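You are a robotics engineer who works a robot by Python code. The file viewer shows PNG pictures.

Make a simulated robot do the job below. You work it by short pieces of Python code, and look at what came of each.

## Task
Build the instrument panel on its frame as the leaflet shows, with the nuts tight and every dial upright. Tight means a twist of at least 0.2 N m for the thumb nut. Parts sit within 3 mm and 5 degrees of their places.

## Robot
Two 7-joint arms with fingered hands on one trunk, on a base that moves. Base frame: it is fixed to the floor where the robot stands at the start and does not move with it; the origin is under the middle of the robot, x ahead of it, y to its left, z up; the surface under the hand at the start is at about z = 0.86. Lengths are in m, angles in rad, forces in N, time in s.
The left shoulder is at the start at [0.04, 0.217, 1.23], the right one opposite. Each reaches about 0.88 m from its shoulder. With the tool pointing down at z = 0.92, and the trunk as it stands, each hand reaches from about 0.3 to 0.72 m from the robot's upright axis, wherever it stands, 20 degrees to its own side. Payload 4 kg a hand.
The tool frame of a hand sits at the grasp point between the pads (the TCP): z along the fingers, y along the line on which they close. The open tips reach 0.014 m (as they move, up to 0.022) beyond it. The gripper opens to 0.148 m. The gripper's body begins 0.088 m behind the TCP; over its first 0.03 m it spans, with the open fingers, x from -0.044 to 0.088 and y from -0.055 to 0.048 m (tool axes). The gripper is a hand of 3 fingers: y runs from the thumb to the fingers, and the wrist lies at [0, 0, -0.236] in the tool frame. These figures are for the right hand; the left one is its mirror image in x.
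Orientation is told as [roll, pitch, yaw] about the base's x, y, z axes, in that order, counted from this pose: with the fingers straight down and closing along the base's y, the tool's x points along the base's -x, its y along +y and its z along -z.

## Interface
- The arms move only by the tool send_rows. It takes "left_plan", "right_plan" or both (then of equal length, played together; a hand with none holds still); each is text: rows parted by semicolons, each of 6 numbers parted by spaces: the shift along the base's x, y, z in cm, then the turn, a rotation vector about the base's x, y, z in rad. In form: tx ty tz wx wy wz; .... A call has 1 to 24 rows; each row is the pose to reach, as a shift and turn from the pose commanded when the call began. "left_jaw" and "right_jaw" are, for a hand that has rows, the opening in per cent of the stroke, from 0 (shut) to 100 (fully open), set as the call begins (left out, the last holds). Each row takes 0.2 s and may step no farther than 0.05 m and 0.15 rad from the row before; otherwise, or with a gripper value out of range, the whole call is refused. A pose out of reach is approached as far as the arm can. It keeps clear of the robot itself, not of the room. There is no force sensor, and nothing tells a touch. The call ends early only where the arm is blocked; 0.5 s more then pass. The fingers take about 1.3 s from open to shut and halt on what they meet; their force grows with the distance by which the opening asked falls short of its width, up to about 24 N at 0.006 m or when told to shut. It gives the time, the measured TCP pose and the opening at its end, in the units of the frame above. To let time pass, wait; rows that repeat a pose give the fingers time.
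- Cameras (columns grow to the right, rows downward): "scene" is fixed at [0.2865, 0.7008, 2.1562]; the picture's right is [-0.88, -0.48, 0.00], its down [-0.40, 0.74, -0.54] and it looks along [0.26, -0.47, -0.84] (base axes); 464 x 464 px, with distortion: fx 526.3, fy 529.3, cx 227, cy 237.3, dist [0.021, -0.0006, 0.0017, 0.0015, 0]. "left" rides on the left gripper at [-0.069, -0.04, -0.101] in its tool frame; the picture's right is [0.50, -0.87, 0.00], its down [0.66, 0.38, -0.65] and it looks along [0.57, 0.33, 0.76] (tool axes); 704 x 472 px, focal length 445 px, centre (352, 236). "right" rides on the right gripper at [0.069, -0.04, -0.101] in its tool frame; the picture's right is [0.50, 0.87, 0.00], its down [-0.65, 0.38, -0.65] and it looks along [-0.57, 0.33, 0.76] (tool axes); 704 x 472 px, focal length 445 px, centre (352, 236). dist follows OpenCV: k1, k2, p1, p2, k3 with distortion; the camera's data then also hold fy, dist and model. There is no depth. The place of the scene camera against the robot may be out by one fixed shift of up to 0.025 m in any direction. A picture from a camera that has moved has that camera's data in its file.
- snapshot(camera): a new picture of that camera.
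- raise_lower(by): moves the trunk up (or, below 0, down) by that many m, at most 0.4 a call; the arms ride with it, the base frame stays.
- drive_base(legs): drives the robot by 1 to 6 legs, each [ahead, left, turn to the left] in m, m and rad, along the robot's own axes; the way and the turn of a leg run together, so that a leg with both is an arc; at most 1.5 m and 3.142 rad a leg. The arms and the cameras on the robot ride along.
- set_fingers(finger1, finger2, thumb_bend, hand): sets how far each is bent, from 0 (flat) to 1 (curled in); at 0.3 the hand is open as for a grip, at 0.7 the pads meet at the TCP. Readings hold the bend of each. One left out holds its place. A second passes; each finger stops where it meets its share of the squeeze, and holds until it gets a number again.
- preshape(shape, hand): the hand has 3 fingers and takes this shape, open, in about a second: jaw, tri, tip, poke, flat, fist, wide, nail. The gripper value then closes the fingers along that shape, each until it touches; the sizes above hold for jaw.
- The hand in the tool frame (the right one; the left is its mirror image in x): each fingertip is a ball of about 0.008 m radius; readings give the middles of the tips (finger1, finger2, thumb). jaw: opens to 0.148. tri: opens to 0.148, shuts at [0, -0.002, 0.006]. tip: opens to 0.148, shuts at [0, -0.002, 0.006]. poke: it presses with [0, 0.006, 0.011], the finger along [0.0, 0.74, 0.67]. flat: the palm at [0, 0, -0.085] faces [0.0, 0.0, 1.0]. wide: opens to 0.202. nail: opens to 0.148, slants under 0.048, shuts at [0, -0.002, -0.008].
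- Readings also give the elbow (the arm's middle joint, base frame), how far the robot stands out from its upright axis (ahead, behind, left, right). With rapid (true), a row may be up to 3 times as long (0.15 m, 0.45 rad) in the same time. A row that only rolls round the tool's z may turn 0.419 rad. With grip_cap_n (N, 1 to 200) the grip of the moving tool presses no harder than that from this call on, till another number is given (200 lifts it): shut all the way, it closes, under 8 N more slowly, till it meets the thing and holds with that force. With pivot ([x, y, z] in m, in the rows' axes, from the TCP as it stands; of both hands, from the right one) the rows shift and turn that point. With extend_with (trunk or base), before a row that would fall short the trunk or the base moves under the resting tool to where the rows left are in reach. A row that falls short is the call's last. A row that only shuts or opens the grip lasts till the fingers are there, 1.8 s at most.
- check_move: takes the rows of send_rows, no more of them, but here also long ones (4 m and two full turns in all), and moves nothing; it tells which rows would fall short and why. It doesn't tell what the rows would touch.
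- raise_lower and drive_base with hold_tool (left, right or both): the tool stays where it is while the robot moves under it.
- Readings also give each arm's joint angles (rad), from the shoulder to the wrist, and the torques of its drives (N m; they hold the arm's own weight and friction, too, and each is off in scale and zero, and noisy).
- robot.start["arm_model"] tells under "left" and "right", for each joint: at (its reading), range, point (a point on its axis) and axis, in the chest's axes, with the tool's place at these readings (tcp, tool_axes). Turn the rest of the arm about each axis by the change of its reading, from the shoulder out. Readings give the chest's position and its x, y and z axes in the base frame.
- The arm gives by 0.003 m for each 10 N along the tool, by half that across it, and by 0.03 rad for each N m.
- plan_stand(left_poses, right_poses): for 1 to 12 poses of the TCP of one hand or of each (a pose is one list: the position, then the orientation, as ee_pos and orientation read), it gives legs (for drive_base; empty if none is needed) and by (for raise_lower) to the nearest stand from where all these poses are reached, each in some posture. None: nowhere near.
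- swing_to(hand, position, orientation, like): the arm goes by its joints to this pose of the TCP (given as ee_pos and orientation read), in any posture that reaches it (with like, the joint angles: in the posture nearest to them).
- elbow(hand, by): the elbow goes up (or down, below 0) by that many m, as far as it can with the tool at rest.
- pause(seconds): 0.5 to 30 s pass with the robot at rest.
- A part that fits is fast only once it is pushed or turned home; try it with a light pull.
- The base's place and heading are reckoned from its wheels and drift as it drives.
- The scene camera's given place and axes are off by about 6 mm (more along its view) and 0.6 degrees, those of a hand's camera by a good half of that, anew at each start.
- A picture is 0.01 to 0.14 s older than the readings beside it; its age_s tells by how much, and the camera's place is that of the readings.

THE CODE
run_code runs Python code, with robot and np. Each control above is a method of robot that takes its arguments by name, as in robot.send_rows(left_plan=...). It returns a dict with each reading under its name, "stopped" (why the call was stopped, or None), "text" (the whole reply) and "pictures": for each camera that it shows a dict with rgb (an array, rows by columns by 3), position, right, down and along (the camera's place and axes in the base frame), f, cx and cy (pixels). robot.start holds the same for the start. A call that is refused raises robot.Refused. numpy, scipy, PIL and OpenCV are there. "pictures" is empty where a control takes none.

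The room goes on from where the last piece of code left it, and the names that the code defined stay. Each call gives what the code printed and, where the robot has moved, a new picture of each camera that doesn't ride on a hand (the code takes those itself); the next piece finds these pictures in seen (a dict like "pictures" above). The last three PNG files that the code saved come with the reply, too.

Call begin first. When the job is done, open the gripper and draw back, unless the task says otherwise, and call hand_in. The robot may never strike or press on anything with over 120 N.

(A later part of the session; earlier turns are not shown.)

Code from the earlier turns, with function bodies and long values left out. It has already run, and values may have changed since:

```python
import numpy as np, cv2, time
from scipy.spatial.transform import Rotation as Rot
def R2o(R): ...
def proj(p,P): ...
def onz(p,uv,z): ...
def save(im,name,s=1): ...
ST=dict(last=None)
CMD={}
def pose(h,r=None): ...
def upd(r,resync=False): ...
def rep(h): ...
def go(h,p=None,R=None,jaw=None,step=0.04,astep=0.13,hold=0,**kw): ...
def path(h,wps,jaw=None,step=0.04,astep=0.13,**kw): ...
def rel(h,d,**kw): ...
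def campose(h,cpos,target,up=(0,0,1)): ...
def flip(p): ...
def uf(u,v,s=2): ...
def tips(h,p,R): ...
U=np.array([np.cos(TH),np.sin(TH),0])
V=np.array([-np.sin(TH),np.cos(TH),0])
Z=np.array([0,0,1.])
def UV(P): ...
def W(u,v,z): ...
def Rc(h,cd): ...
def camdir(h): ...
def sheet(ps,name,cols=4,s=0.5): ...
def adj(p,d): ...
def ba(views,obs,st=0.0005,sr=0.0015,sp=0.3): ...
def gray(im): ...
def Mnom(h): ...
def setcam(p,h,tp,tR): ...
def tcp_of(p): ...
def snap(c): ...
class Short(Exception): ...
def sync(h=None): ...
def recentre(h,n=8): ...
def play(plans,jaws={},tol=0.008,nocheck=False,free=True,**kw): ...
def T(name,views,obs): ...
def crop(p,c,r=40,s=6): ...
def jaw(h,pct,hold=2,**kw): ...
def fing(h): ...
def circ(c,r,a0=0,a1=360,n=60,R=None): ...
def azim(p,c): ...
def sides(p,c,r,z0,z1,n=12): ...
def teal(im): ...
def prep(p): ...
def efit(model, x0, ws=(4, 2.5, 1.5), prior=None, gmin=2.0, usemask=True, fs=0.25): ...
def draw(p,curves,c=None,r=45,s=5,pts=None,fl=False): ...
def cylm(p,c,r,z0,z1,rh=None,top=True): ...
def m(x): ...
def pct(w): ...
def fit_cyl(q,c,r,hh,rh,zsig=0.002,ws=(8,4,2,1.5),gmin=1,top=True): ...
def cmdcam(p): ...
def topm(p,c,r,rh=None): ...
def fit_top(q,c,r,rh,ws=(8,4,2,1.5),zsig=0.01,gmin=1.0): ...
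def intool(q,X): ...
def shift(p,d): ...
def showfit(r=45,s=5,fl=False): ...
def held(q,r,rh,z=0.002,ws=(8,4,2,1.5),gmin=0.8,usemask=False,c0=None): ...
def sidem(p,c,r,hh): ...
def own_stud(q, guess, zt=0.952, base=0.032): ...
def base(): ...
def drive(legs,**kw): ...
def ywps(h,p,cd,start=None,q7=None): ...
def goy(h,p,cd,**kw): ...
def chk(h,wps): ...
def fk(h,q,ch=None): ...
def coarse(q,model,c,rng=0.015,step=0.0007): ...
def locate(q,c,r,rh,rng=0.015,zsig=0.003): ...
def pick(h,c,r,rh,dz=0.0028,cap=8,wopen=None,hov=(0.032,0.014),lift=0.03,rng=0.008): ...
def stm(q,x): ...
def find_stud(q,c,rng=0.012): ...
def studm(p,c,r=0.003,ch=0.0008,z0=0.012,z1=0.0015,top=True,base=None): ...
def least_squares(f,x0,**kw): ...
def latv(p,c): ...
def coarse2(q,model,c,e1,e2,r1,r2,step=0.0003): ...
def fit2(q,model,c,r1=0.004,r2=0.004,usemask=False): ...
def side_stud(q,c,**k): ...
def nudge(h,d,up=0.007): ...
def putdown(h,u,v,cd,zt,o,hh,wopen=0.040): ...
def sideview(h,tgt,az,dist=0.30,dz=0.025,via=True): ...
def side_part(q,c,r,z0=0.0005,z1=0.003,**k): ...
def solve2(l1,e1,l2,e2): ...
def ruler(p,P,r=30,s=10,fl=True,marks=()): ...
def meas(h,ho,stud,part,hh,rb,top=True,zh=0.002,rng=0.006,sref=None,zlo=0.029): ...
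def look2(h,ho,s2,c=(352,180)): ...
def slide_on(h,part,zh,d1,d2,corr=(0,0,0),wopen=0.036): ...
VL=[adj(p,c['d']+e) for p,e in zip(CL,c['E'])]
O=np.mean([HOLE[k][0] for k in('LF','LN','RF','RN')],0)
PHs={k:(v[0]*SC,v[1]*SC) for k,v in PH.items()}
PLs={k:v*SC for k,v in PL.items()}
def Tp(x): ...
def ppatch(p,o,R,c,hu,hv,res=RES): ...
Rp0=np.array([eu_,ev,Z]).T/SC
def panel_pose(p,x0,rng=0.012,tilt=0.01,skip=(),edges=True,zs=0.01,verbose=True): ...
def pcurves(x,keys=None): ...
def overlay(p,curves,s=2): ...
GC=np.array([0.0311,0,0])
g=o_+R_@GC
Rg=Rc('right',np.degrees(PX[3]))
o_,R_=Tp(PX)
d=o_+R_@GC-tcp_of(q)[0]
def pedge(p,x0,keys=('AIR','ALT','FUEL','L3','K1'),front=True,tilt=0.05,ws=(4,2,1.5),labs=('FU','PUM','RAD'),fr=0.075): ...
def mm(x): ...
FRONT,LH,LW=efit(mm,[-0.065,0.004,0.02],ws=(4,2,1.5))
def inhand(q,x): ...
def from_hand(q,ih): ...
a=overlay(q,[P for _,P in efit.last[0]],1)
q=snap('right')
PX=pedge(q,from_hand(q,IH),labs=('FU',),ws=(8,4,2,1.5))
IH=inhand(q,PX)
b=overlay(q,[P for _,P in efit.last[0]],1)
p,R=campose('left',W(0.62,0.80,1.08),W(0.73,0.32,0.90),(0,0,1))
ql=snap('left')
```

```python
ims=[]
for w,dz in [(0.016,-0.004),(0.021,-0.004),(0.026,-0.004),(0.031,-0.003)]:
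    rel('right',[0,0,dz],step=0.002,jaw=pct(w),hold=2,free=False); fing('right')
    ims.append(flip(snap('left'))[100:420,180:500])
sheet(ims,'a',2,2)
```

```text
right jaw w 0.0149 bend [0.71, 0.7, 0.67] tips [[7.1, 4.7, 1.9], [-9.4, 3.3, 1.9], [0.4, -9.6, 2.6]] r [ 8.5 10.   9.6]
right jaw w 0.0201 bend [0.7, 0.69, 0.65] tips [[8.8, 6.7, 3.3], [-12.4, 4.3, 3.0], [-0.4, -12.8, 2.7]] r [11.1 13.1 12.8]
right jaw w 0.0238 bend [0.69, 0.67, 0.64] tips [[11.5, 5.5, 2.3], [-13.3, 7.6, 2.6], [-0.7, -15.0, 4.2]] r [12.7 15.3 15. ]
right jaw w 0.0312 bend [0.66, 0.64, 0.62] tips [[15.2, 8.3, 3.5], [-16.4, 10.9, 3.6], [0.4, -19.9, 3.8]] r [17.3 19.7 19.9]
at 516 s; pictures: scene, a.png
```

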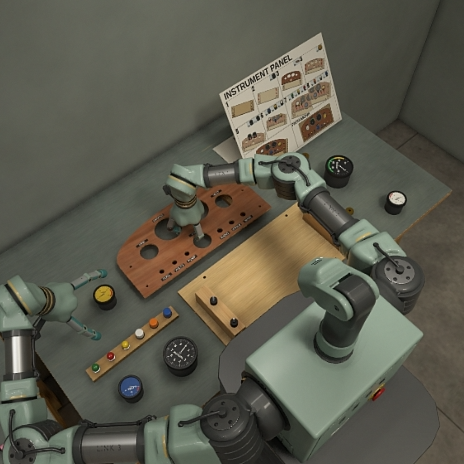

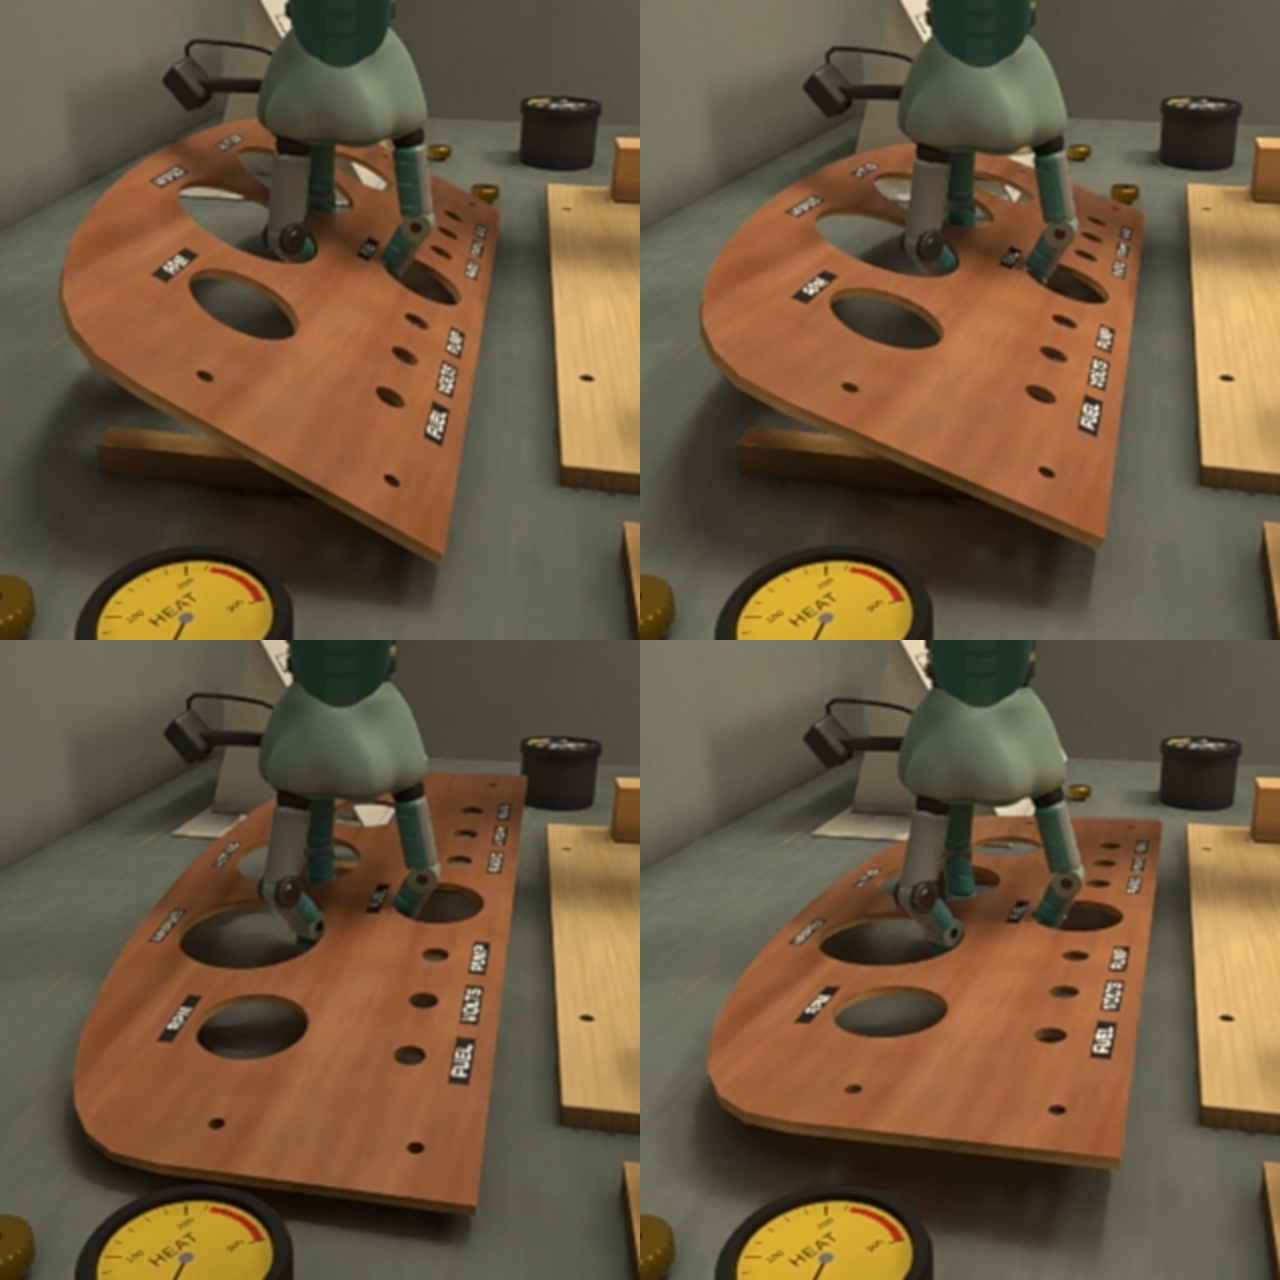

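```python
ims=[]
for w,dz in [(0.036,-0.003),(0.042,-0.002),(0.050,0),(0.066,0)]:
    rel('right',[0,0,dz],step=0.002,jaw=pct(w),hold=2,free=False); fing('right')
    ims.append(flip(snap('left'))[100:420,180:500])
sheet(ims,'a',2,2)
q=snap('right'); PX=panel_pose(q,[0.7002,0.3134,0.8818,0.0247,0,0],rng=0.012,tilt=0.002); PX=pedge(q,PX,ws=(5,3,2,1.5)); print(PX.round(4),efit.q); save(overlay(q,pcurves(PX),1.5),'b')
```

```text
right jaw w 0.0285 bend [0.66, 0.66, 0.62] tips [[15.2, 8.3, 3.5], [-15.0, 8.1, 4.2], [-0.4, -19.3, 4.7]] r [17.3 17.  19.3]
right jaw w 0.0459 bend [0.57, 0.57, 0.58] tips [[28.6, 16.8, 6.0], [-27.7, 17.0, 6.0], [0.3, -28.7, 5.9]] r [33.2 32.5 28.7]
right jaw w 0.0499 bend [0.56, 0.56, 0.57] tips [[29.5, 16.7, 5.4], [-28.1, 16.4, 6.2], [-0.1, -33.4, 5.3]] r [33.9 32.5 33.4]
right jaw w 0.0652 bend [0.52, 0.52, 0.53] tips [[35.2, 20.6, 5.7], [-34.5, 19.8, 5.1], [-0.1, -40.6, 5.4]] r [40.8 39.8 40.6]
labels ['PUM', 'RAD'] rms 0.0 pose [ 0.7012  0.3134  0.8818 -0.0009 -0.      0.    ]
[ 0.7011  0.3133  0.8816 -0.0023  0.0004  0.0025] (0.13, 165, 258)
at 521 s; pictures: scene, a.png, b.png
```

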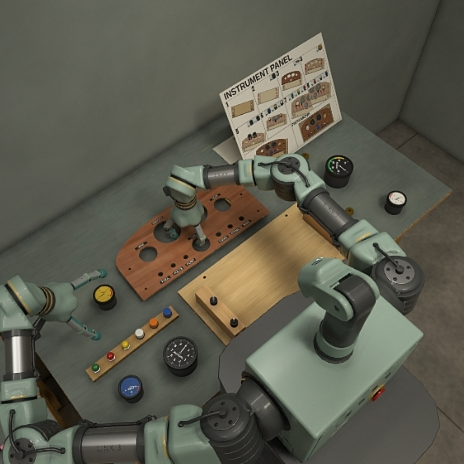

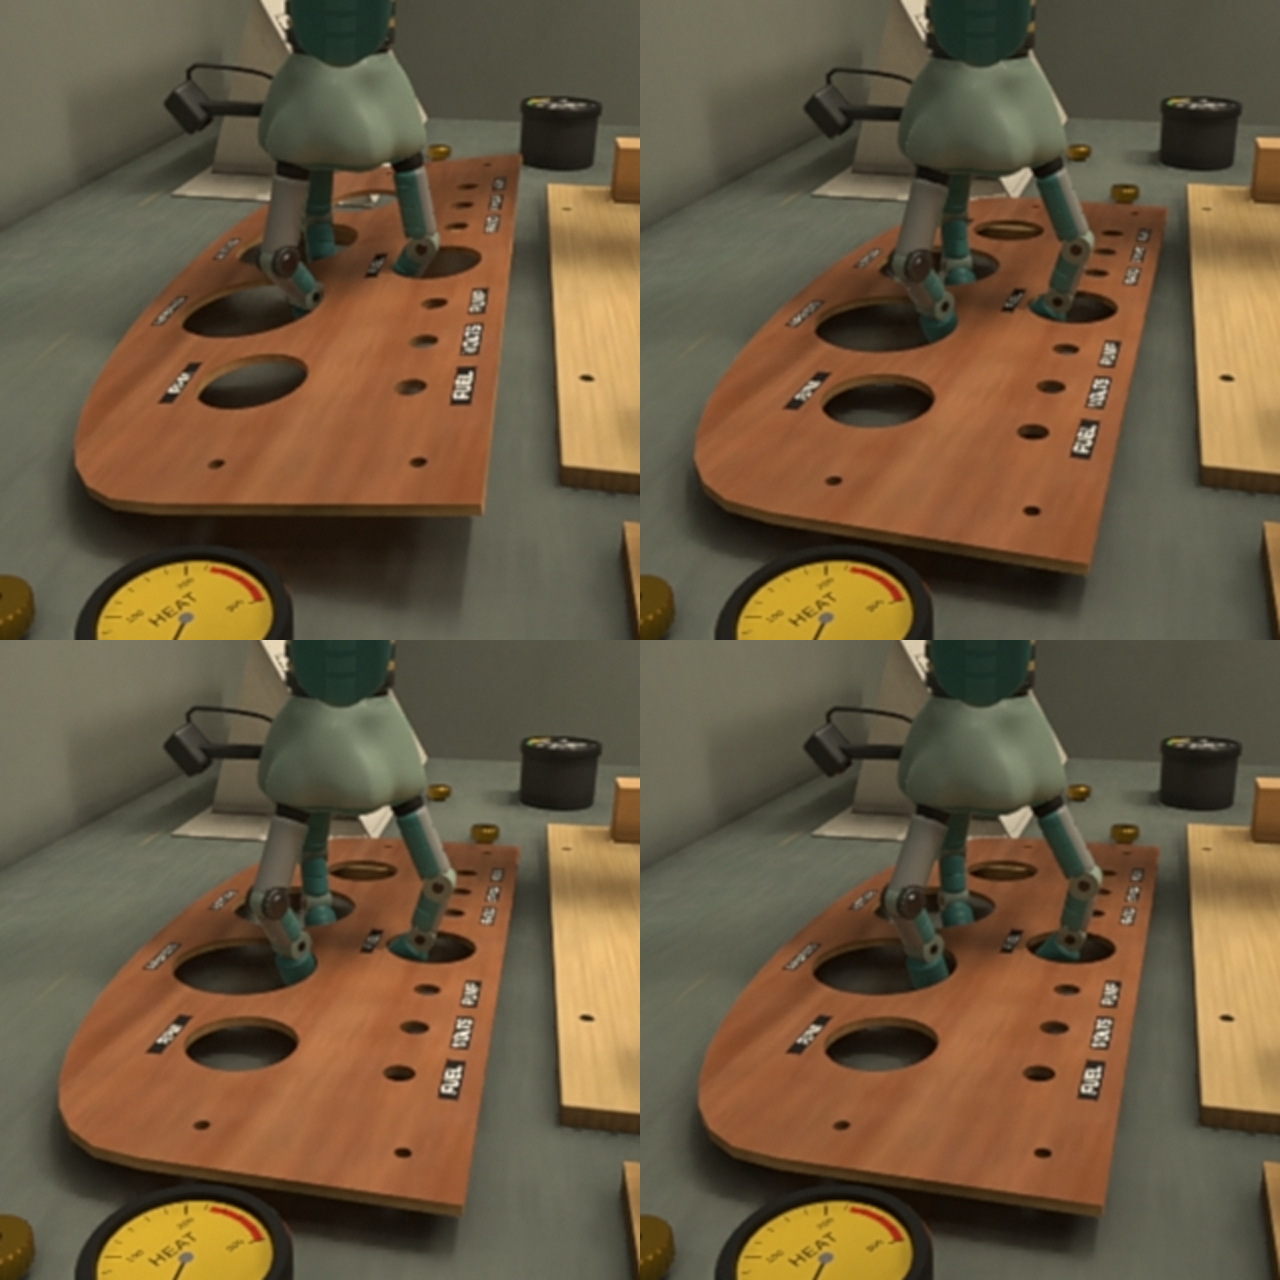

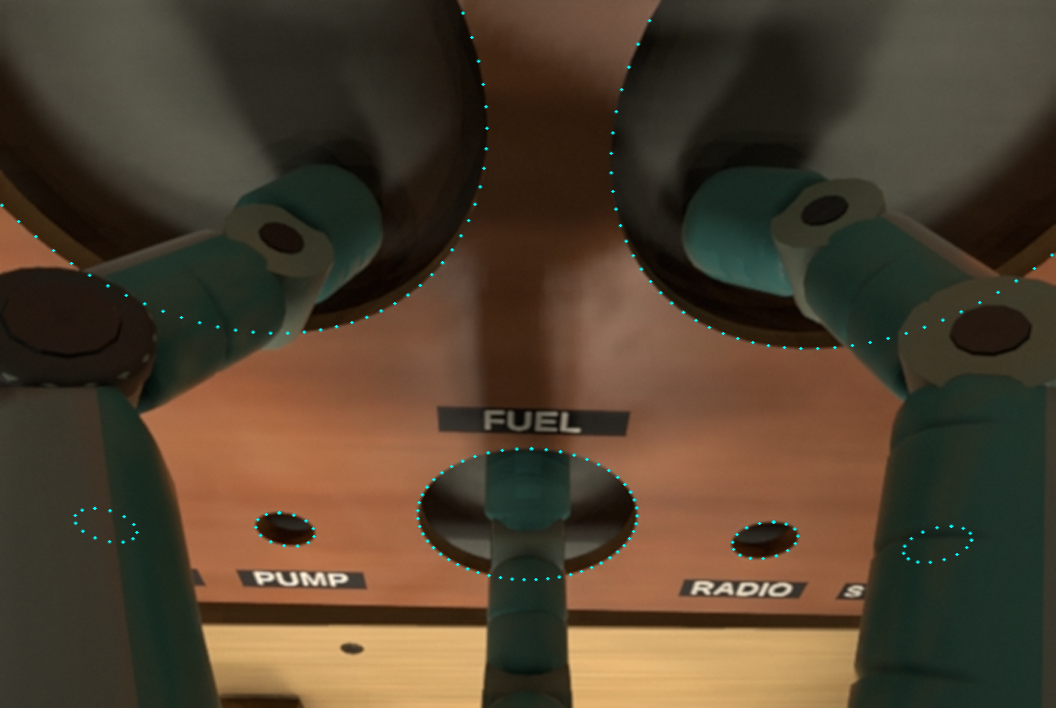

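```python
def servo_panel(dz):
    global PX
    q=snap('right'); PX=pedge(q,PX,labs=('FU',),tilt=0.002); o_,R_=Tp(PX); d=o_+R_@GC+[0,0,dz]-tcp_of(q)[0]
    yaw=PX[3]-np.arctan2((tcp_of(q)[1]@Mnom('right')[0])@V,(tcp_of(q)[1]@Mnom('right')[0])@U); print('d',(d*1000).round(1),'yaw',round(yaw,4),efit.q); return d,yaw
d,yaw=servo_panel(0.0022)
go('right',CMD['right'][0]+d+[0,0,0.004],Rot.from_rotvec([0,0,yaw]).as_matrix()@CMD['right'][1],step=0.004); rel('right',[0,0,-0.004],step=0.002)
d,yaw=servo_panel(0.0022)
if np.abs(d).max()>0.0007: nudge('right',d,up=0.004); d,yaw=servo_panel(0.0022)
jaw('right',pct(0.057),hold=3,grip_cap_n=10); fing('right')
jaw('right',pct(0.046),hold=4,grip_cap_n=10); fing('right')
q=snap('right'); PX=pedge(q,PX,labs=('FU',),ws=(8,4,2,1.5)); print(PX.round(4),efit.q); IH=inhand(q,PX); print(IH[0]*1000); a=overlay(q,[P for _,P in efit.last[0]],1)
sheet([a,flip(snap('left'))],'a',2,1)
```

```text
d [-0.5 -0.8  6.6] yaw -0.023 (0.13, 144, 210)
d [-0.3  0.5 -0.6] yaw -0.0053 (0.13, 145, 210)
right jaw w 0.056 bend [0.55, 0.54, 0.55] tips [[31.1, 18.0, 6.1], [-32.2, 18.1, 5.6], [0.8, -37.6, 6.0]] r [35.9 36.9 37.6]
right jaw w 0.0514 bend [0.58, 0.57, 0.56] tips [[28.4, 14.8, 4.6], [-29.4, 17.8, 6.3], [-0.4, -31.3, 5.1]] r [32.  34.4 31.3]
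[ 0.7015  0.3138  0.8811 -0.0011 -0.0001  0.0031] (0.11, 130, 210)
[-0.49870101 -0.44518094  1.45923295]
at 526 s; pictures: scene, a.png
```

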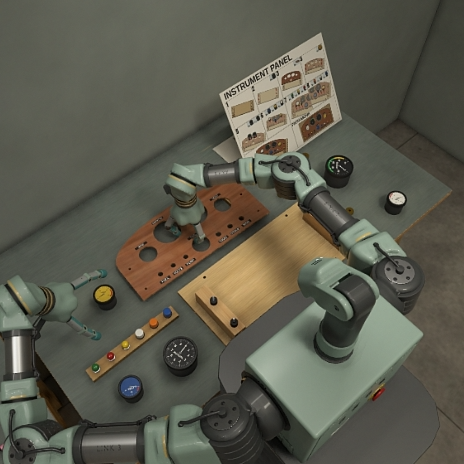

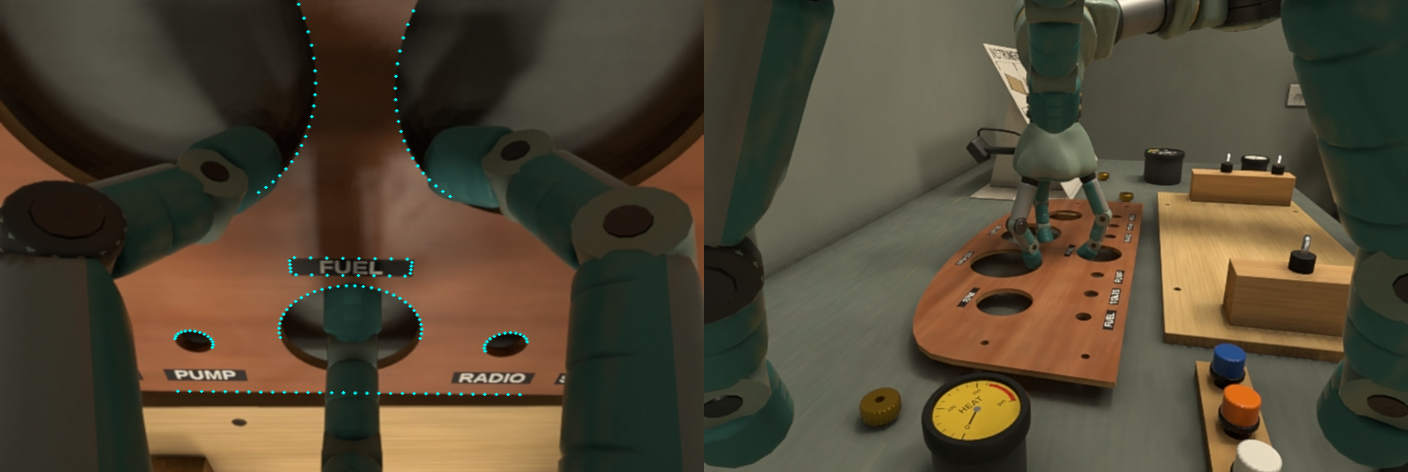

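```python
def pin(q=None,show=None):
    global IH,PX
    q=q or snap('right'); PX=pedge(q,from_hand(q,IH),labs=('FU','PUM','RAD'),ws=(8,4,2,1.5)); IH=inhand(q,PX)
    print('panel',PX.round(4),'in hand',(IH[0]*1000).round(2),(Rot.from_matrix(IH[1]@IH0.T).as_rotvec()*1000).round(1),efit.q); return overlay(q,[P for _,P in efit.last[0]],1)
IH0=IH[1].copy()
rel('right',[0,0,0.008],step=0.002); fing('right'); a=pin()
upd(robot.pause(seconds=2)); fing('right'); b=pin()
sheet([b,flip(snap('left'))],'a',2,1)
```

```text
right jaw w 0.0514 bend [0.58, 0.57, 0.56] tips [[28.4, 14.8, 4.6], [-29.4, 17.8, 6.3], [-0.4, -31.3, 5.1]] r [32.  34.4 31.3]
panel [0.7007 0.3139 0.889  0.0019 0.0082 0.0011] in hand [-0.46 -0.49  1.4 ] [ 8.  -2.8 -3.5] (0.19, 142, 258)
right jaw w 0.0515 bend [0.58, 0.57, 0.56] tips [[26.7, 14.7, 5.2], [-29.2, 16.5, 6.0], [-0.4, -31.3, 5.1]] r [30.5 33.5 31.3]
panel [ 0.7004  0.3144  0.8891 -0.0148  0.0042 -0.    ] in hand [-0.76 -0.6   1.46] [ 5.1  0.  13. ] (0.29, 151, 258)
at 529 s; pictures: scene, a.png
```

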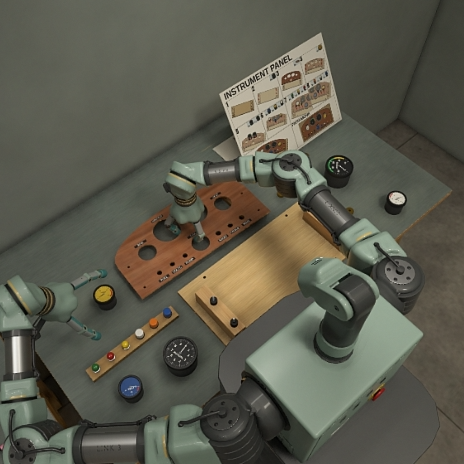

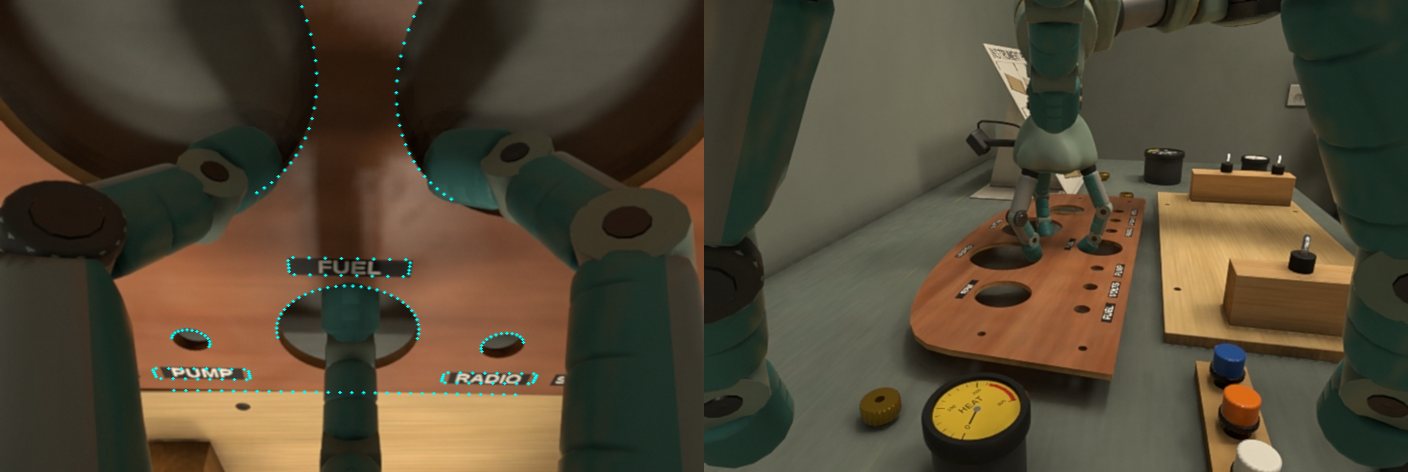

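```python
def pin(q=None):
    global IH,PX
    q=q or snap('right'); PX=pedge(q,from_hand(q,IH),labs=(),ws=(8,4,2)); PX=pedge(q,PX,labs=('FU',),ws=(2,1.5,1.5)); IH=inhand(q,PX)
    print('panel',PX.round(4),'in hand',(IH[0]*1000).round(2),(Rot.from_matrix(IH[1]@IH0.T).as_rotvec()*1000).round(1),efit.q); return overlay(q,[P for _,P in efit.last[0]],1)
pin()
for i in range(3):
    upd(robot.pause(seconds=2)); fing('right'); b=pin()
save(b,'a',1.5)
```

```text
panel [ 0.7004  0.3144  0.8891 -0.0151  0.0053  0.0007] in hand [-0.74 -0.61  1.43] [ 5.7 -1.2 13.3] (0.25, 126, 210)
right jaw w 0.0515 bend [0.58, 0.57, 0.56] tips [[26.7, 14.7, 5.2], [-29.2, 16.5, 6.0], [-0.4, -31.3, 5.1]] r [30.5 33.5 31.3]
panel [ 0.7005  0.314   0.889  -0.0055  0.0044 -0.0002] in hand [-0.63 -0.55  1.49] [5.4 0.1 3.7] (0.22, 128, 210)
right jaw w 0.0515 bend [0.58, 0.57, 0.56] tips [[26.7, 14.7, 5.2], [-29.2, 16.5, 6.0], [-0.4, -31.3, 5.1]] r [30.5 33.5 31.3]
panel [ 0.7005  0.314   0.889  -0.0055  0.0046 -0.0002] in hand [-0.64 -0.55  1.5 ] [ 5.5 -0.   3.7] (0.24, 128, 210)
right jaw w 0.0506 bend [0.57, 0.56, 0.56] tips [[27.2, 15.7, 6.4], [-29.2, 16.5, 6.0], [-0.4, -31.3, 5.1]] r [31.4 33.5 31.3]
panel [ 0.7003  0.314   0.8888 -0.0121  0.0133  0.0009] in hand [-0.62 -0.26  1.81] [12.5 -5.3 10.3] (0.2, 129, 210)
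at 535 s; pictures: scene, a.png
```

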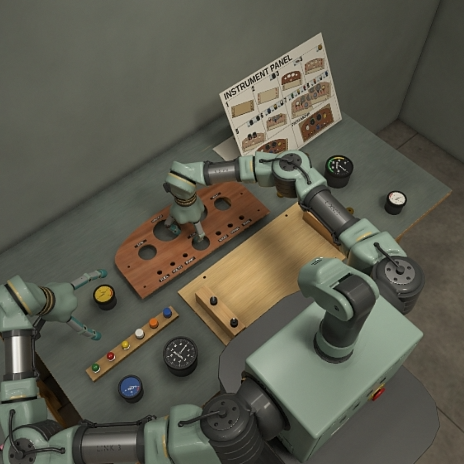

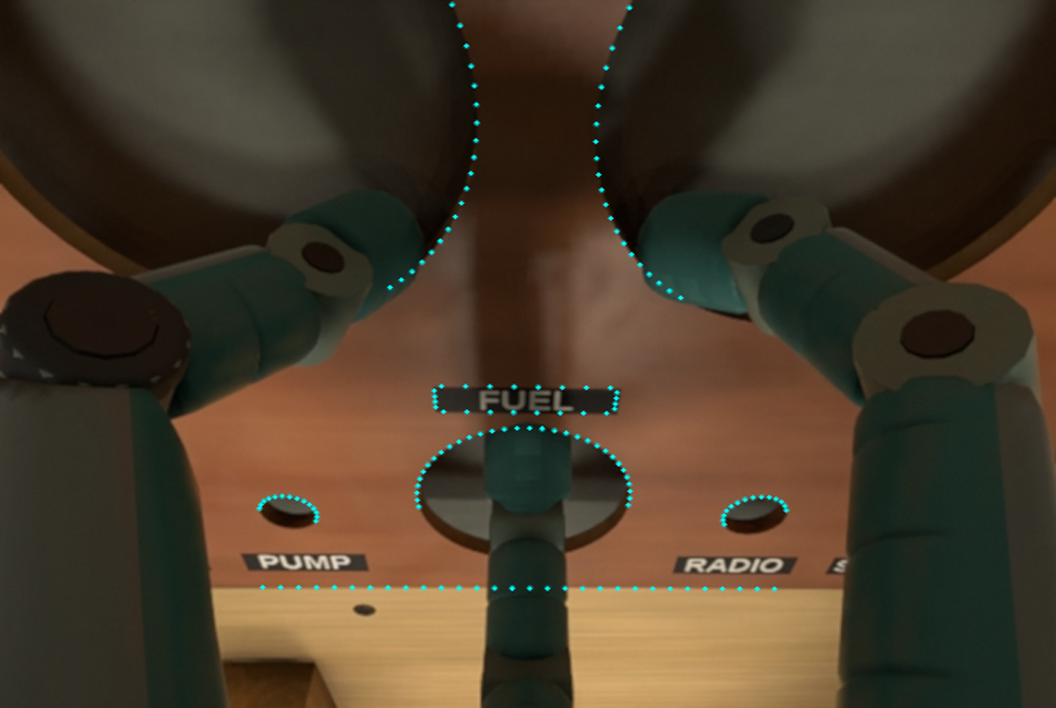

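```python
for i in range(8):
    upd(robot.pause(seconds=0.5)); b=pin()
fing('right')
```

```text
panel [ 0.7004  0.314   0.8888 -0.0119  0.0142  0.0003] in hand [-0.63 -0.26  1.77] [13.6 -5.3 10. ] (0.24, 129, 210)
panel [ 0.7003  0.3139  0.8888 -0.0118  0.014   0.0004] in hand [-0.63 -0.25  1.78] [13.4 -5.3 10. ] (0.24, 129, 210)
panel [ 0.7004  0.3139  0.8888 -0.0112  0.0136  0.0003] in hand [-0.6  -0.25  1.76] [13.1 -5.   9.4] (0.21, 129, 210)
panel [0.7006 0.3135 0.8889 0.0041 0.0022 0.0041] in hand [-0.35 -0.44  1.82] [ 1.3 -2.5 -5.9] (0.23, 129, 210)
panel [ 0.7006  0.3136  0.8888 -0.0026  0.0049  0.0042] in hand [-0.39 -0.27  1.88] [ 3.5 -4.   0.7] (0.21, 131, 210)
panel [ 0.7006  0.3136  0.8888 -0.0025  0.0047  0.0041] in hand [-0.39 -0.25  1.89] [ 3.5 -3.8  0.7] (0.17, 131, 210)
panel [ 0.7006  0.3136  0.8888 -0.0023  0.0051  0.0034] in hand [-0.38 -0.27  1.8 ] [ 4.2 -3.4  0.5] (0.22, 131, 210)
panel [ 0.7006  0.3136  0.8888 -0.0024  0.0051  0.0036] in hand [-0.4  -0.26  1.83] [ 4.1 -3.6  0.5] (0.22, 133, 210)
right jaw w 0.0503 bend [0.57, 0.57, 0.56] tips [[27.0, 15.8, 5.2], [-28.4, 17.2, 5.5], [0.4, -31.5, 4.6]] r [31.3 33.2 31.5]
at 539 s; pictures: scene
```

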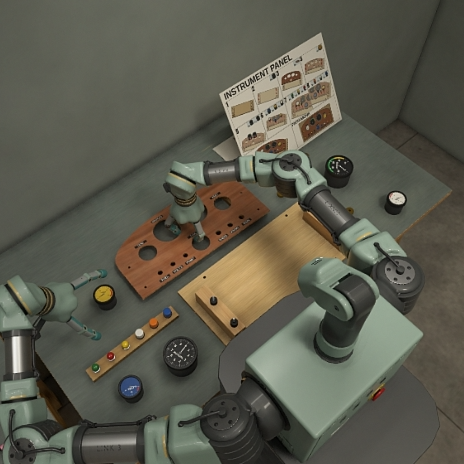

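```python
jaw('right',pct(0.038),hold=3,grip_cap_n=12); fing('right'); pin()
for i in range(10):
    upd(robot.pause(seconds=1.0)); b=pin()
fing('right')
```

```text
right jaw w 0.051 bend [0.58, 0.56, 0.56] tips [[27.2, 16.5, 5.1], [-28.9, 16.2, 6.2], [0.4, -31.5, 4.6]] r [31.8 33.1 31.5]
panel [ 0.7003  0.314   0.889  -0.0096  0.0064 -0.001 ] in hand [-0.76 -0.35  1.55] [ 7.5 -0.3  7.8] (0.23, 124, 210)
panel [ 0.7002  0.314   0.889  -0.0096  0.0069 -0.001 ] in hand [-0.76 -0.34  1.55] [ 8.  -0.5  7.8] (0.2, 123, 210)
panel [ 0.7003  0.314   0.8889 -0.0096  0.0068 -0.001 ] in hand [-0.76 -0.35  1.56] [ 7.8 -0.4  7.8] (0.23, 125, 210)
panel [ 0.7003  0.314   0.889  -0.0096  0.0067 -0.0013] in hand [-0.74 -0.35  1.53] [ 7.9 -0.1  7.7] (0.21, 123, 210)
panel [ 0.7003  0.314   0.889  -0.0096  0.007  -0.0012] in hand [-0.74 -0.36  1.53] [ 8.1 -0.3  7.8] (0.18, 124, 210)
panel [ 0.7003  0.314   0.8889 -0.0098  0.0068 -0.0007] in hand [-0.75 -0.34  1.58] [ 7.7 -0.8  8. ] (0.22, 124, 210)
panel [ 0.7003  0.314   0.889  -0.0096  0.007  -0.0014] in hand [-0.74 -0.36  1.52] [ 8.2 -0.2  7.8] (0.14, 123, 210)
panel [ 0.7003  0.314   0.889  -0.0096  0.0067 -0.0013] in hand [-0.75 -0.35  1.55] [ 7.9 -0.2  7.8] (0.2, 124, 210)
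panel [ 0.7003  0.314   0.8889 -0.0097  0.0067 -0.0007] in hand [-0.75 -0.34  1.58] [ 7.6 -0.7  7.9] (0.22, 124, 210)
panel [ 0.7003  0.314   0.889  -0.0096  0.007  -0.001 ] in hand [-0.74 -0.36  1.53] [ 8.  -0.6  7.8] (0.24, 125, 210)
panel [ 0.7003  0.314   0.889  -0.0096  0.0069 -0.0012] in hand [-0.75 -0.34  1.55] [ 8.  -0.3  7.8] (0.19, 124, 210)
right jaw w 0.051 bend [0.58, 0.56, 0.56] tips [[27.2, 16.5, 5.1], [-28.9, 16.2, 6.2], [0.4, -31.5, 4.6]] r [31.8 33.1 31.5]
at 550 s; pictures: scene
```

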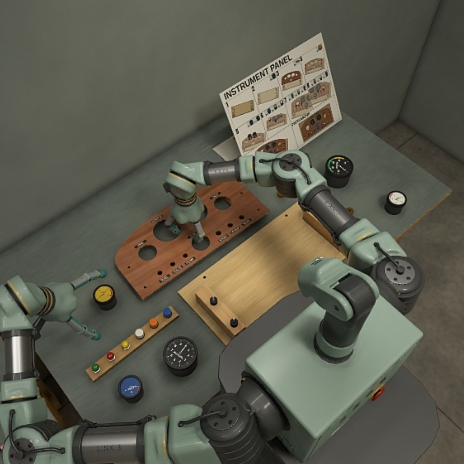

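```python
cpos=W(0.455,0.415,1.25)
for tv,dn in [(0.27,U),(0.27,U+0.5*V),(0.27,-U)]:
    p,R=campose('left',cpos,W(0.455,tv,0.95),dn); print(UV(p),R2o(R).round(2),camdir('left'),ST['last']['left_joint angles'])
    print(chk('left',[(W(0.55,0.6,1.15),Rc('left',130)),(p,R)]))
```

```text
[0.4492 0.3589 1.1343] [ 0.12 -0.82  3.08] 102.83020740480116 [1.173, 0.941, -0.89, 1.639, -2.047, 1.887, 0.766]
every row is in reach
[0.4498 0.3568 1.1354] [-0.03 -0.97 -2.71] 102.83020740480116 [1.173, 0.941, -0.89, 1.639, -2.047, 1.887, 0.766]
every row is in reach
[0.4608 0.3592 1.1342] [-0.78 -0.3   0.45] 102.83020740480116 [1.173, 0.941, -0.89, 1.639, -2.047, 1.887, 0.766]
left hand would fall short: row 2 (row 2: joint 4 at its end (1 is at the shoulder); short by 0.051 m and 0.436 rad; the last pose is in reach with the trunk moved by -0.05 m; with extend_with the robot looks for a place from which the rows are in reach)
at 550 s; pictures: scene
```

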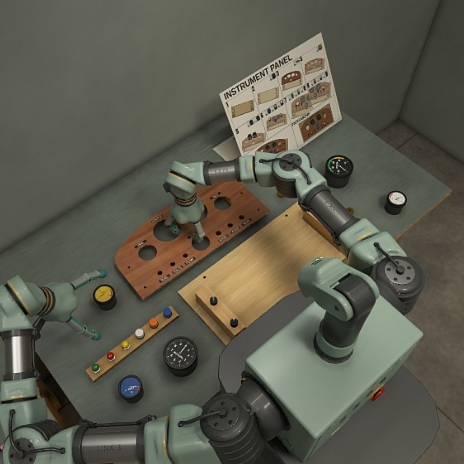

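```python
p,R=campose('left',cpos,W(0.455,0.27,0.95),U)
go('left',W(0.58,0.66,1.12),Rc('left',110)); goy('left',W(0.50,0.52,1.15),170); go('left',p,R); rep('left')
ref=snap('left'); save(flip(ref),'a',2)
```

```text
left pos [0.548, 0.1714, 1.1328] ori [0.125, -0.818, 3.077] w 0.1469 q [1.27, 0.1, -0.86, 1.66, -1.94, 2.39, 2.76] t 556.5
at 557 s; pictures: scene, a.png
```

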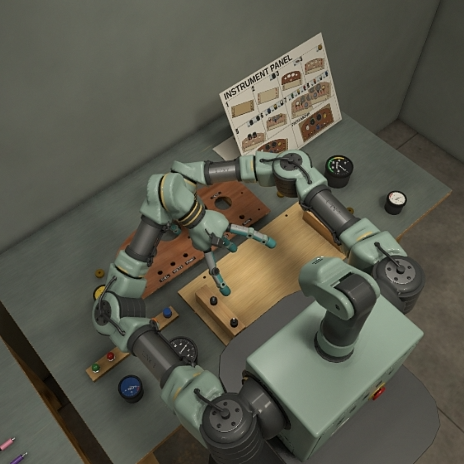

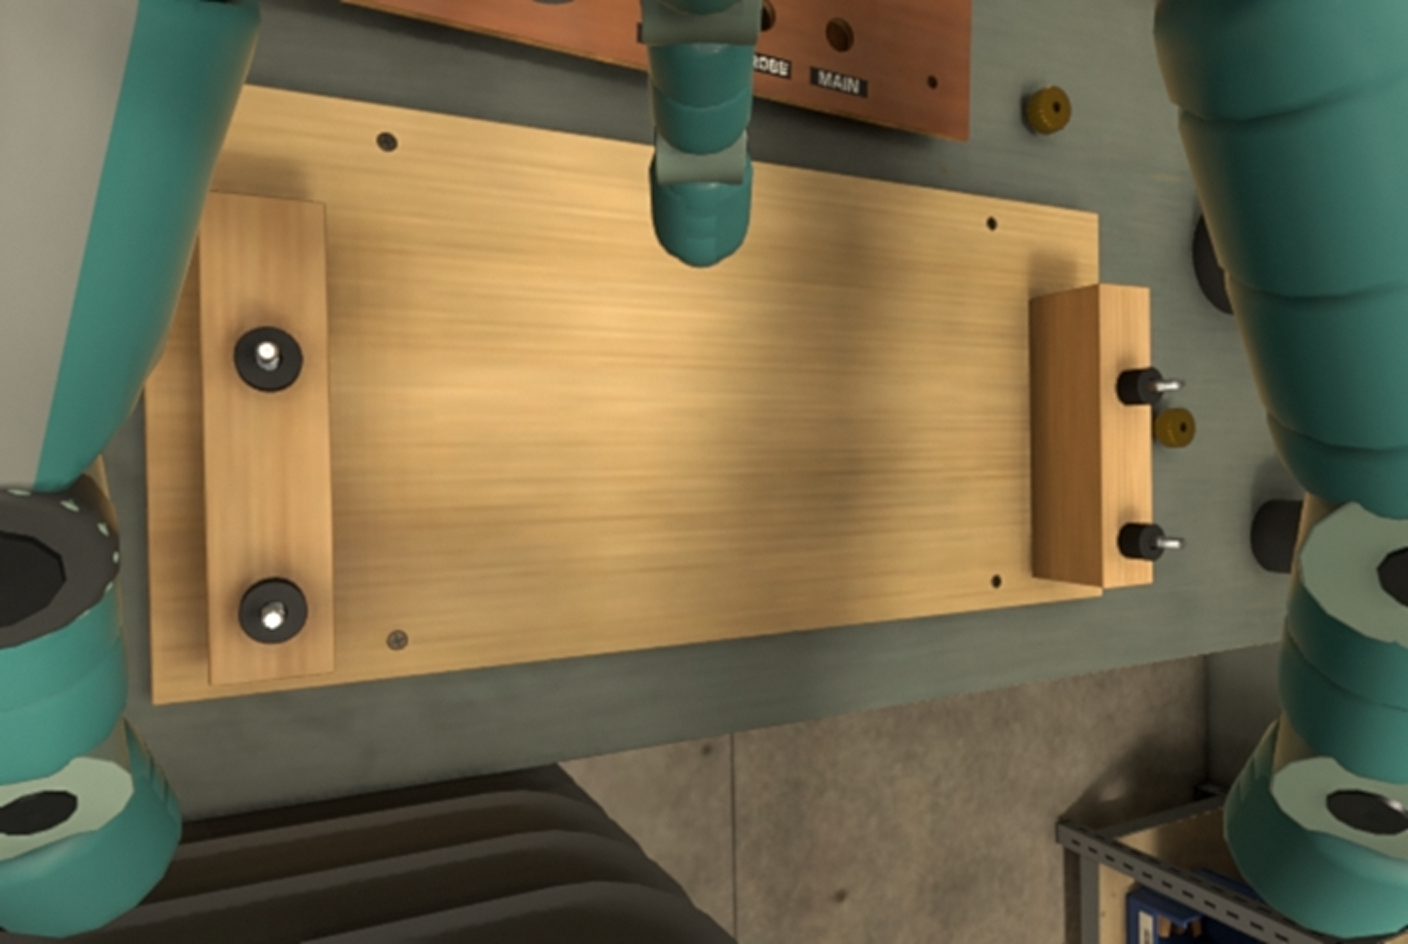

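```python
ST4={'LF':np.array([.04,.205,0]),'LN':np.array([-.04,.205,0]),'RF':np.array([.04,-.205,0]),'RN':np.array([-.04,-.205,0])}
ob={'LF':uf(267,351),'LN':uf(272,619),'RF':uf(1181,384),'RN':uf(1180,544)}
def f(x):
    o,R=Tp(x); return np.r_[np.concatenate([proj(ref,o+R@ST4[k])-v for k,v in ob.items()]),x[4:]/0.003*0.5]
s=least_squares(f,[0.458,0.208,0.953,0.026,0,0],x_scale=0.001); FX=s.x; print(FX.round(4),f(FX).round(2))
def fm(x):
    o,R=Tp(x); out=[]
    for k,c in ST4.items():
        X=o+R@c
        if k[0]=='L': out+=[(ref,circ(X,0.0022,n=20)),(ref,circ(X-[0,0,0.018],0.010,n=40))]
        else:
            a=azim(ref,X); out+=[(ref,s) for s in sides(ref,X,0.003,X[2]-0.012,X[2]-0.002,8)+sides(ref,X,0.010,X[2]-0.030,X[2]-0.020,8)]+[(ref,circ(X-[0,0,0.032],0.010,a-70,a+70,14)),(ref,circ(X,0.002,a+150,a+210,4))]
    return out
FX=efit(fm,FX,ws=(2,1.5,1.5),prior=[.01,.01,.01,.05,.002,.002]); print(FX.round(4),efit.q)
o,R=Tp(FX); sheet([draw(ref,[P for _,P in efit.last[0]],proj(ref,o+R@c-[0,0,0.01]),25,8,fl=True) for c in ST4.values()],'a',4,1)
def loc(P): return R.T@(P-o)
zb=FX[2]-0.082
print('board',[loc(onz(ref,uf(*a),zb)).round(4) for a in [(154,704),(1102,595),(1097,213),(246,85)]],'screws',[loc(onz(ref,uf(*a),zb)).round(4) for a in [(387,142),(397,640),(992,223),(996,581)]])
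```

```text
[ 0.4581  0.2071  0.9544  0.019  -0.0011 -0.0018] [ 0.09  0.21 -0.14 -0.14  0.71 -0.1  -0.64 -0.03 -0.19 -0.3 ]
[ 0.4582  0.2069  0.9561  0.0204 -0.0047 -0.0027] (0.36, 207, 220)
board [array([-0.079 ,  0.2442, -0.0806]), array([-0.0795, -0.2439, -0.083 ]), array([ 0.1499, -0.2442, -0.0835]), array([ 0.1488,  0.2102, -0.0814])] screws [array([ 0.1347,  0.1604, -0.0816]), array([-0.0646,  0.1605, -0.0811]), array([ 0.1353, -0.1603, -0.0831]), array([-0.0647, -0.1593, -0.0826])]
at 557 s; pictures: a.png
```

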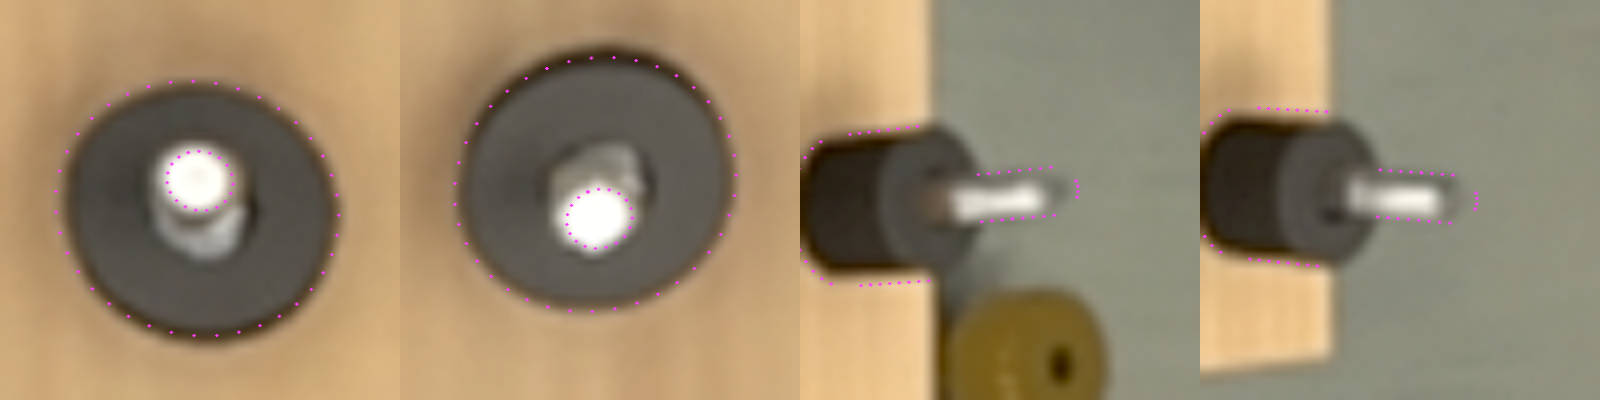

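```python
def seg(a,b,n=20): return np.linspace(np.array(a,float),np.array(b,float),n)
def frame_curves(zb,parts='nflrs',vr=(-0.18,0.235),e=0.0):
    c=[]
    if 'n' in parts: c.append(seg([-.08-e,vr[0],zb],[-.08-e,vr[1],zb],40))
    if 'f' in parts: c.append(seg([.15+e,max(vr[0],-.23),zb],[.15+e,min(vr[1],0.2),zb],40))
    if 'l' in parts: c.append(seg([-.075,.245+e,zb],[.02,.245+e,zb],12))
    if 'r' in parts: c.append(seg([.11,-.245-e,zb],[.145,-.245-e,zb],6))
    if 's' in parts: c+=[circ([a,b,zb],0.004,n=14) for a in(.135,-.065) for b in(.16,-.16)]
    return c
def fm(x):
    o,R=Tp(x); out=[(ref,o+P@R.T) for P in frame_curves(x[6],e=x[7])]
    for k,c in ST4.items():
        X=o+R@c
        if k[0]=='L': out+=[(ref,circ(X,0.0022,n=20))]
        else: out+=[(ref,s) for s in sides(ref,X,0.003,X[2]-0.012,X[2]-0.002,8)]
    return out
x=efit(fm,np.r_[0.4581,0.2071,0.9544,0.019,0,0,-0.082,0],ws=(3,2,1.5),prior=[.01,.01,.01,.05,.002,.002,.002,.001]); print(x.round(4),efit.q); FX=x[:6]; ZB=x[6]; EB=x[7]
o,R=Tp(FX); sheet([draw(ref,[P for _,P in efit.last[0]],proj(ref,o+R@c-[0,0,0.01]),25,8,fl=True) for c in ST4.values()],'a',4,1)
PL_,RL_=CMD['left']
go('right',CMD['right'][0]*[1,1,0]+[0,0,0.985],step=0.01); pin()
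print(UV(ST['last']['left_elbow']),(tips('left',*pose('left'))@np.array([U,V,Z]).T).round(3))
```

```text
[ 0.4585  0.2072  0.956   0.0209 -0.0038 -0.0011 -0.0829 -0.0003] (0.12, 217, 226)
panel [ 0.7006  0.3135  0.9829 -0.0046 -0.0011  0.0032] in hand [-0.42  0.07  2.15] [-3.   1.7  4.4] (0.13, 133, 210)
[0.5155 0.6473 1.131 ] [[0.416 0.305 1.185]
 [0.509 0.334 1.081]
 [0.415 0.433 1.122]]
at 560 s; pictures: scene, a.png
```

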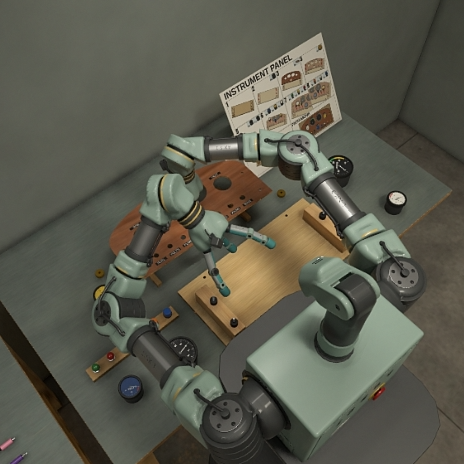

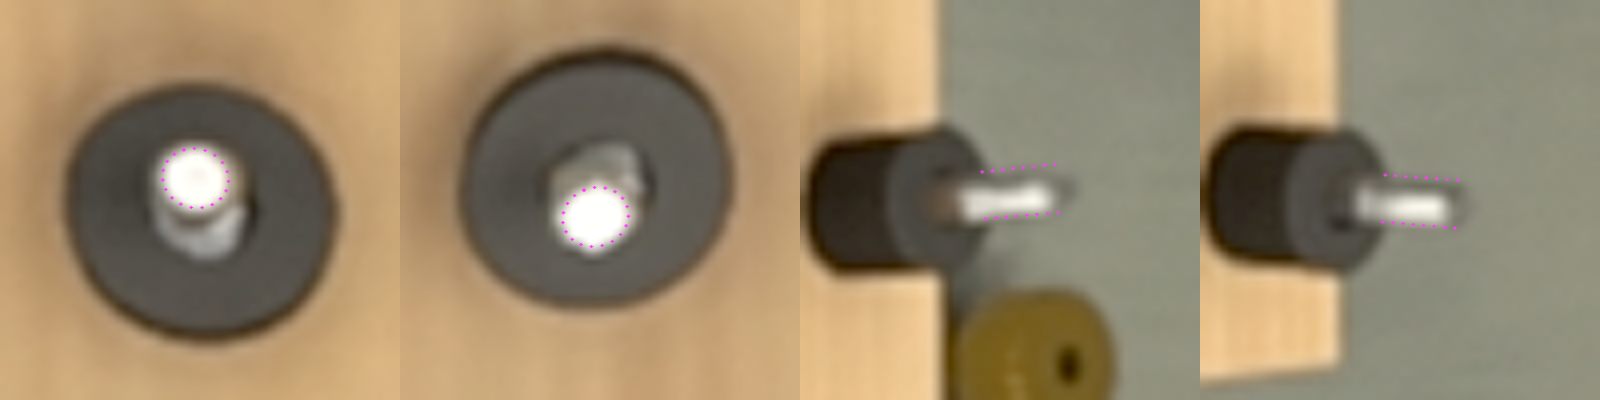

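```python
def panel_cmd(x_now,x_goal):
    o1,R1=Tp(x_now); o2,R2=Tp(x_goal); dR=R2@R1.T; g1=o1+R1@GC; g2=o2+R2@GC
    return CMD['right'][0]+(g2-g1),dR@CMD['right'][1]
goal=np.r_[FX[:2],0.9829,FX[3],0,0]
p,R=panel_cmd(PX,goal)
path('right',[(W(0.66,0.27,p[2]),None),(W(0.58,0.208,p[2]),R),(p,R)],step=0.015); rep('right')
pin(); p,R=panel_cmd(PX,np.r_[FX[:2],0.973,FX[3],0,0]); go('right',p,R,step=0.003); pin()
def obs_left():
    q=snap('left'); 
    for k in('position','right','down','along'): q[k]=ref[k]
    return q
ql=obs_left(); PXL=panel_pose(ql,PX,rng=0.008,tilt=0.02); save(overlay(ql,pcurves(PXL)+[Tp(FX)[0]+P@Tp(FX)[1].T for P in frame_curves(ZB,e=EB)])[::-1,::-1],'a')
```

```text
right pos [0.5321, 0.0184, 0.9844] ori [-0.006, -0.001, 2.273] w 0.0501 q [1.7, 0.87, -1.72, 2.33, -2.1, 1.77, -0.15] t 565.1
panel [ 0.4586  0.2071  0.9818  0.0261  0.0072 -0.007 ] in hand [-0.38  0.47  2.11] [ 3.5  3.5 -9.1] (0.14, 137, 210)
panel [0.4578 0.2062 0.9733 0.0234 0.0098 0.0042] in hand [-0.38  0.49  2.32] [ 9.4 -4.7 -5.7] (0.23, 136, 210)
labels ['ALT', 'RPM', 'FU2', 'VOL', 'PUM', 'RAD', 'STR', 'MAI'] rms 0.06 pose [ 0.4581  0.2053  0.9756  0.0186  0.0038 -0.0012]
at 566 s; pictures: scene, a.png
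```

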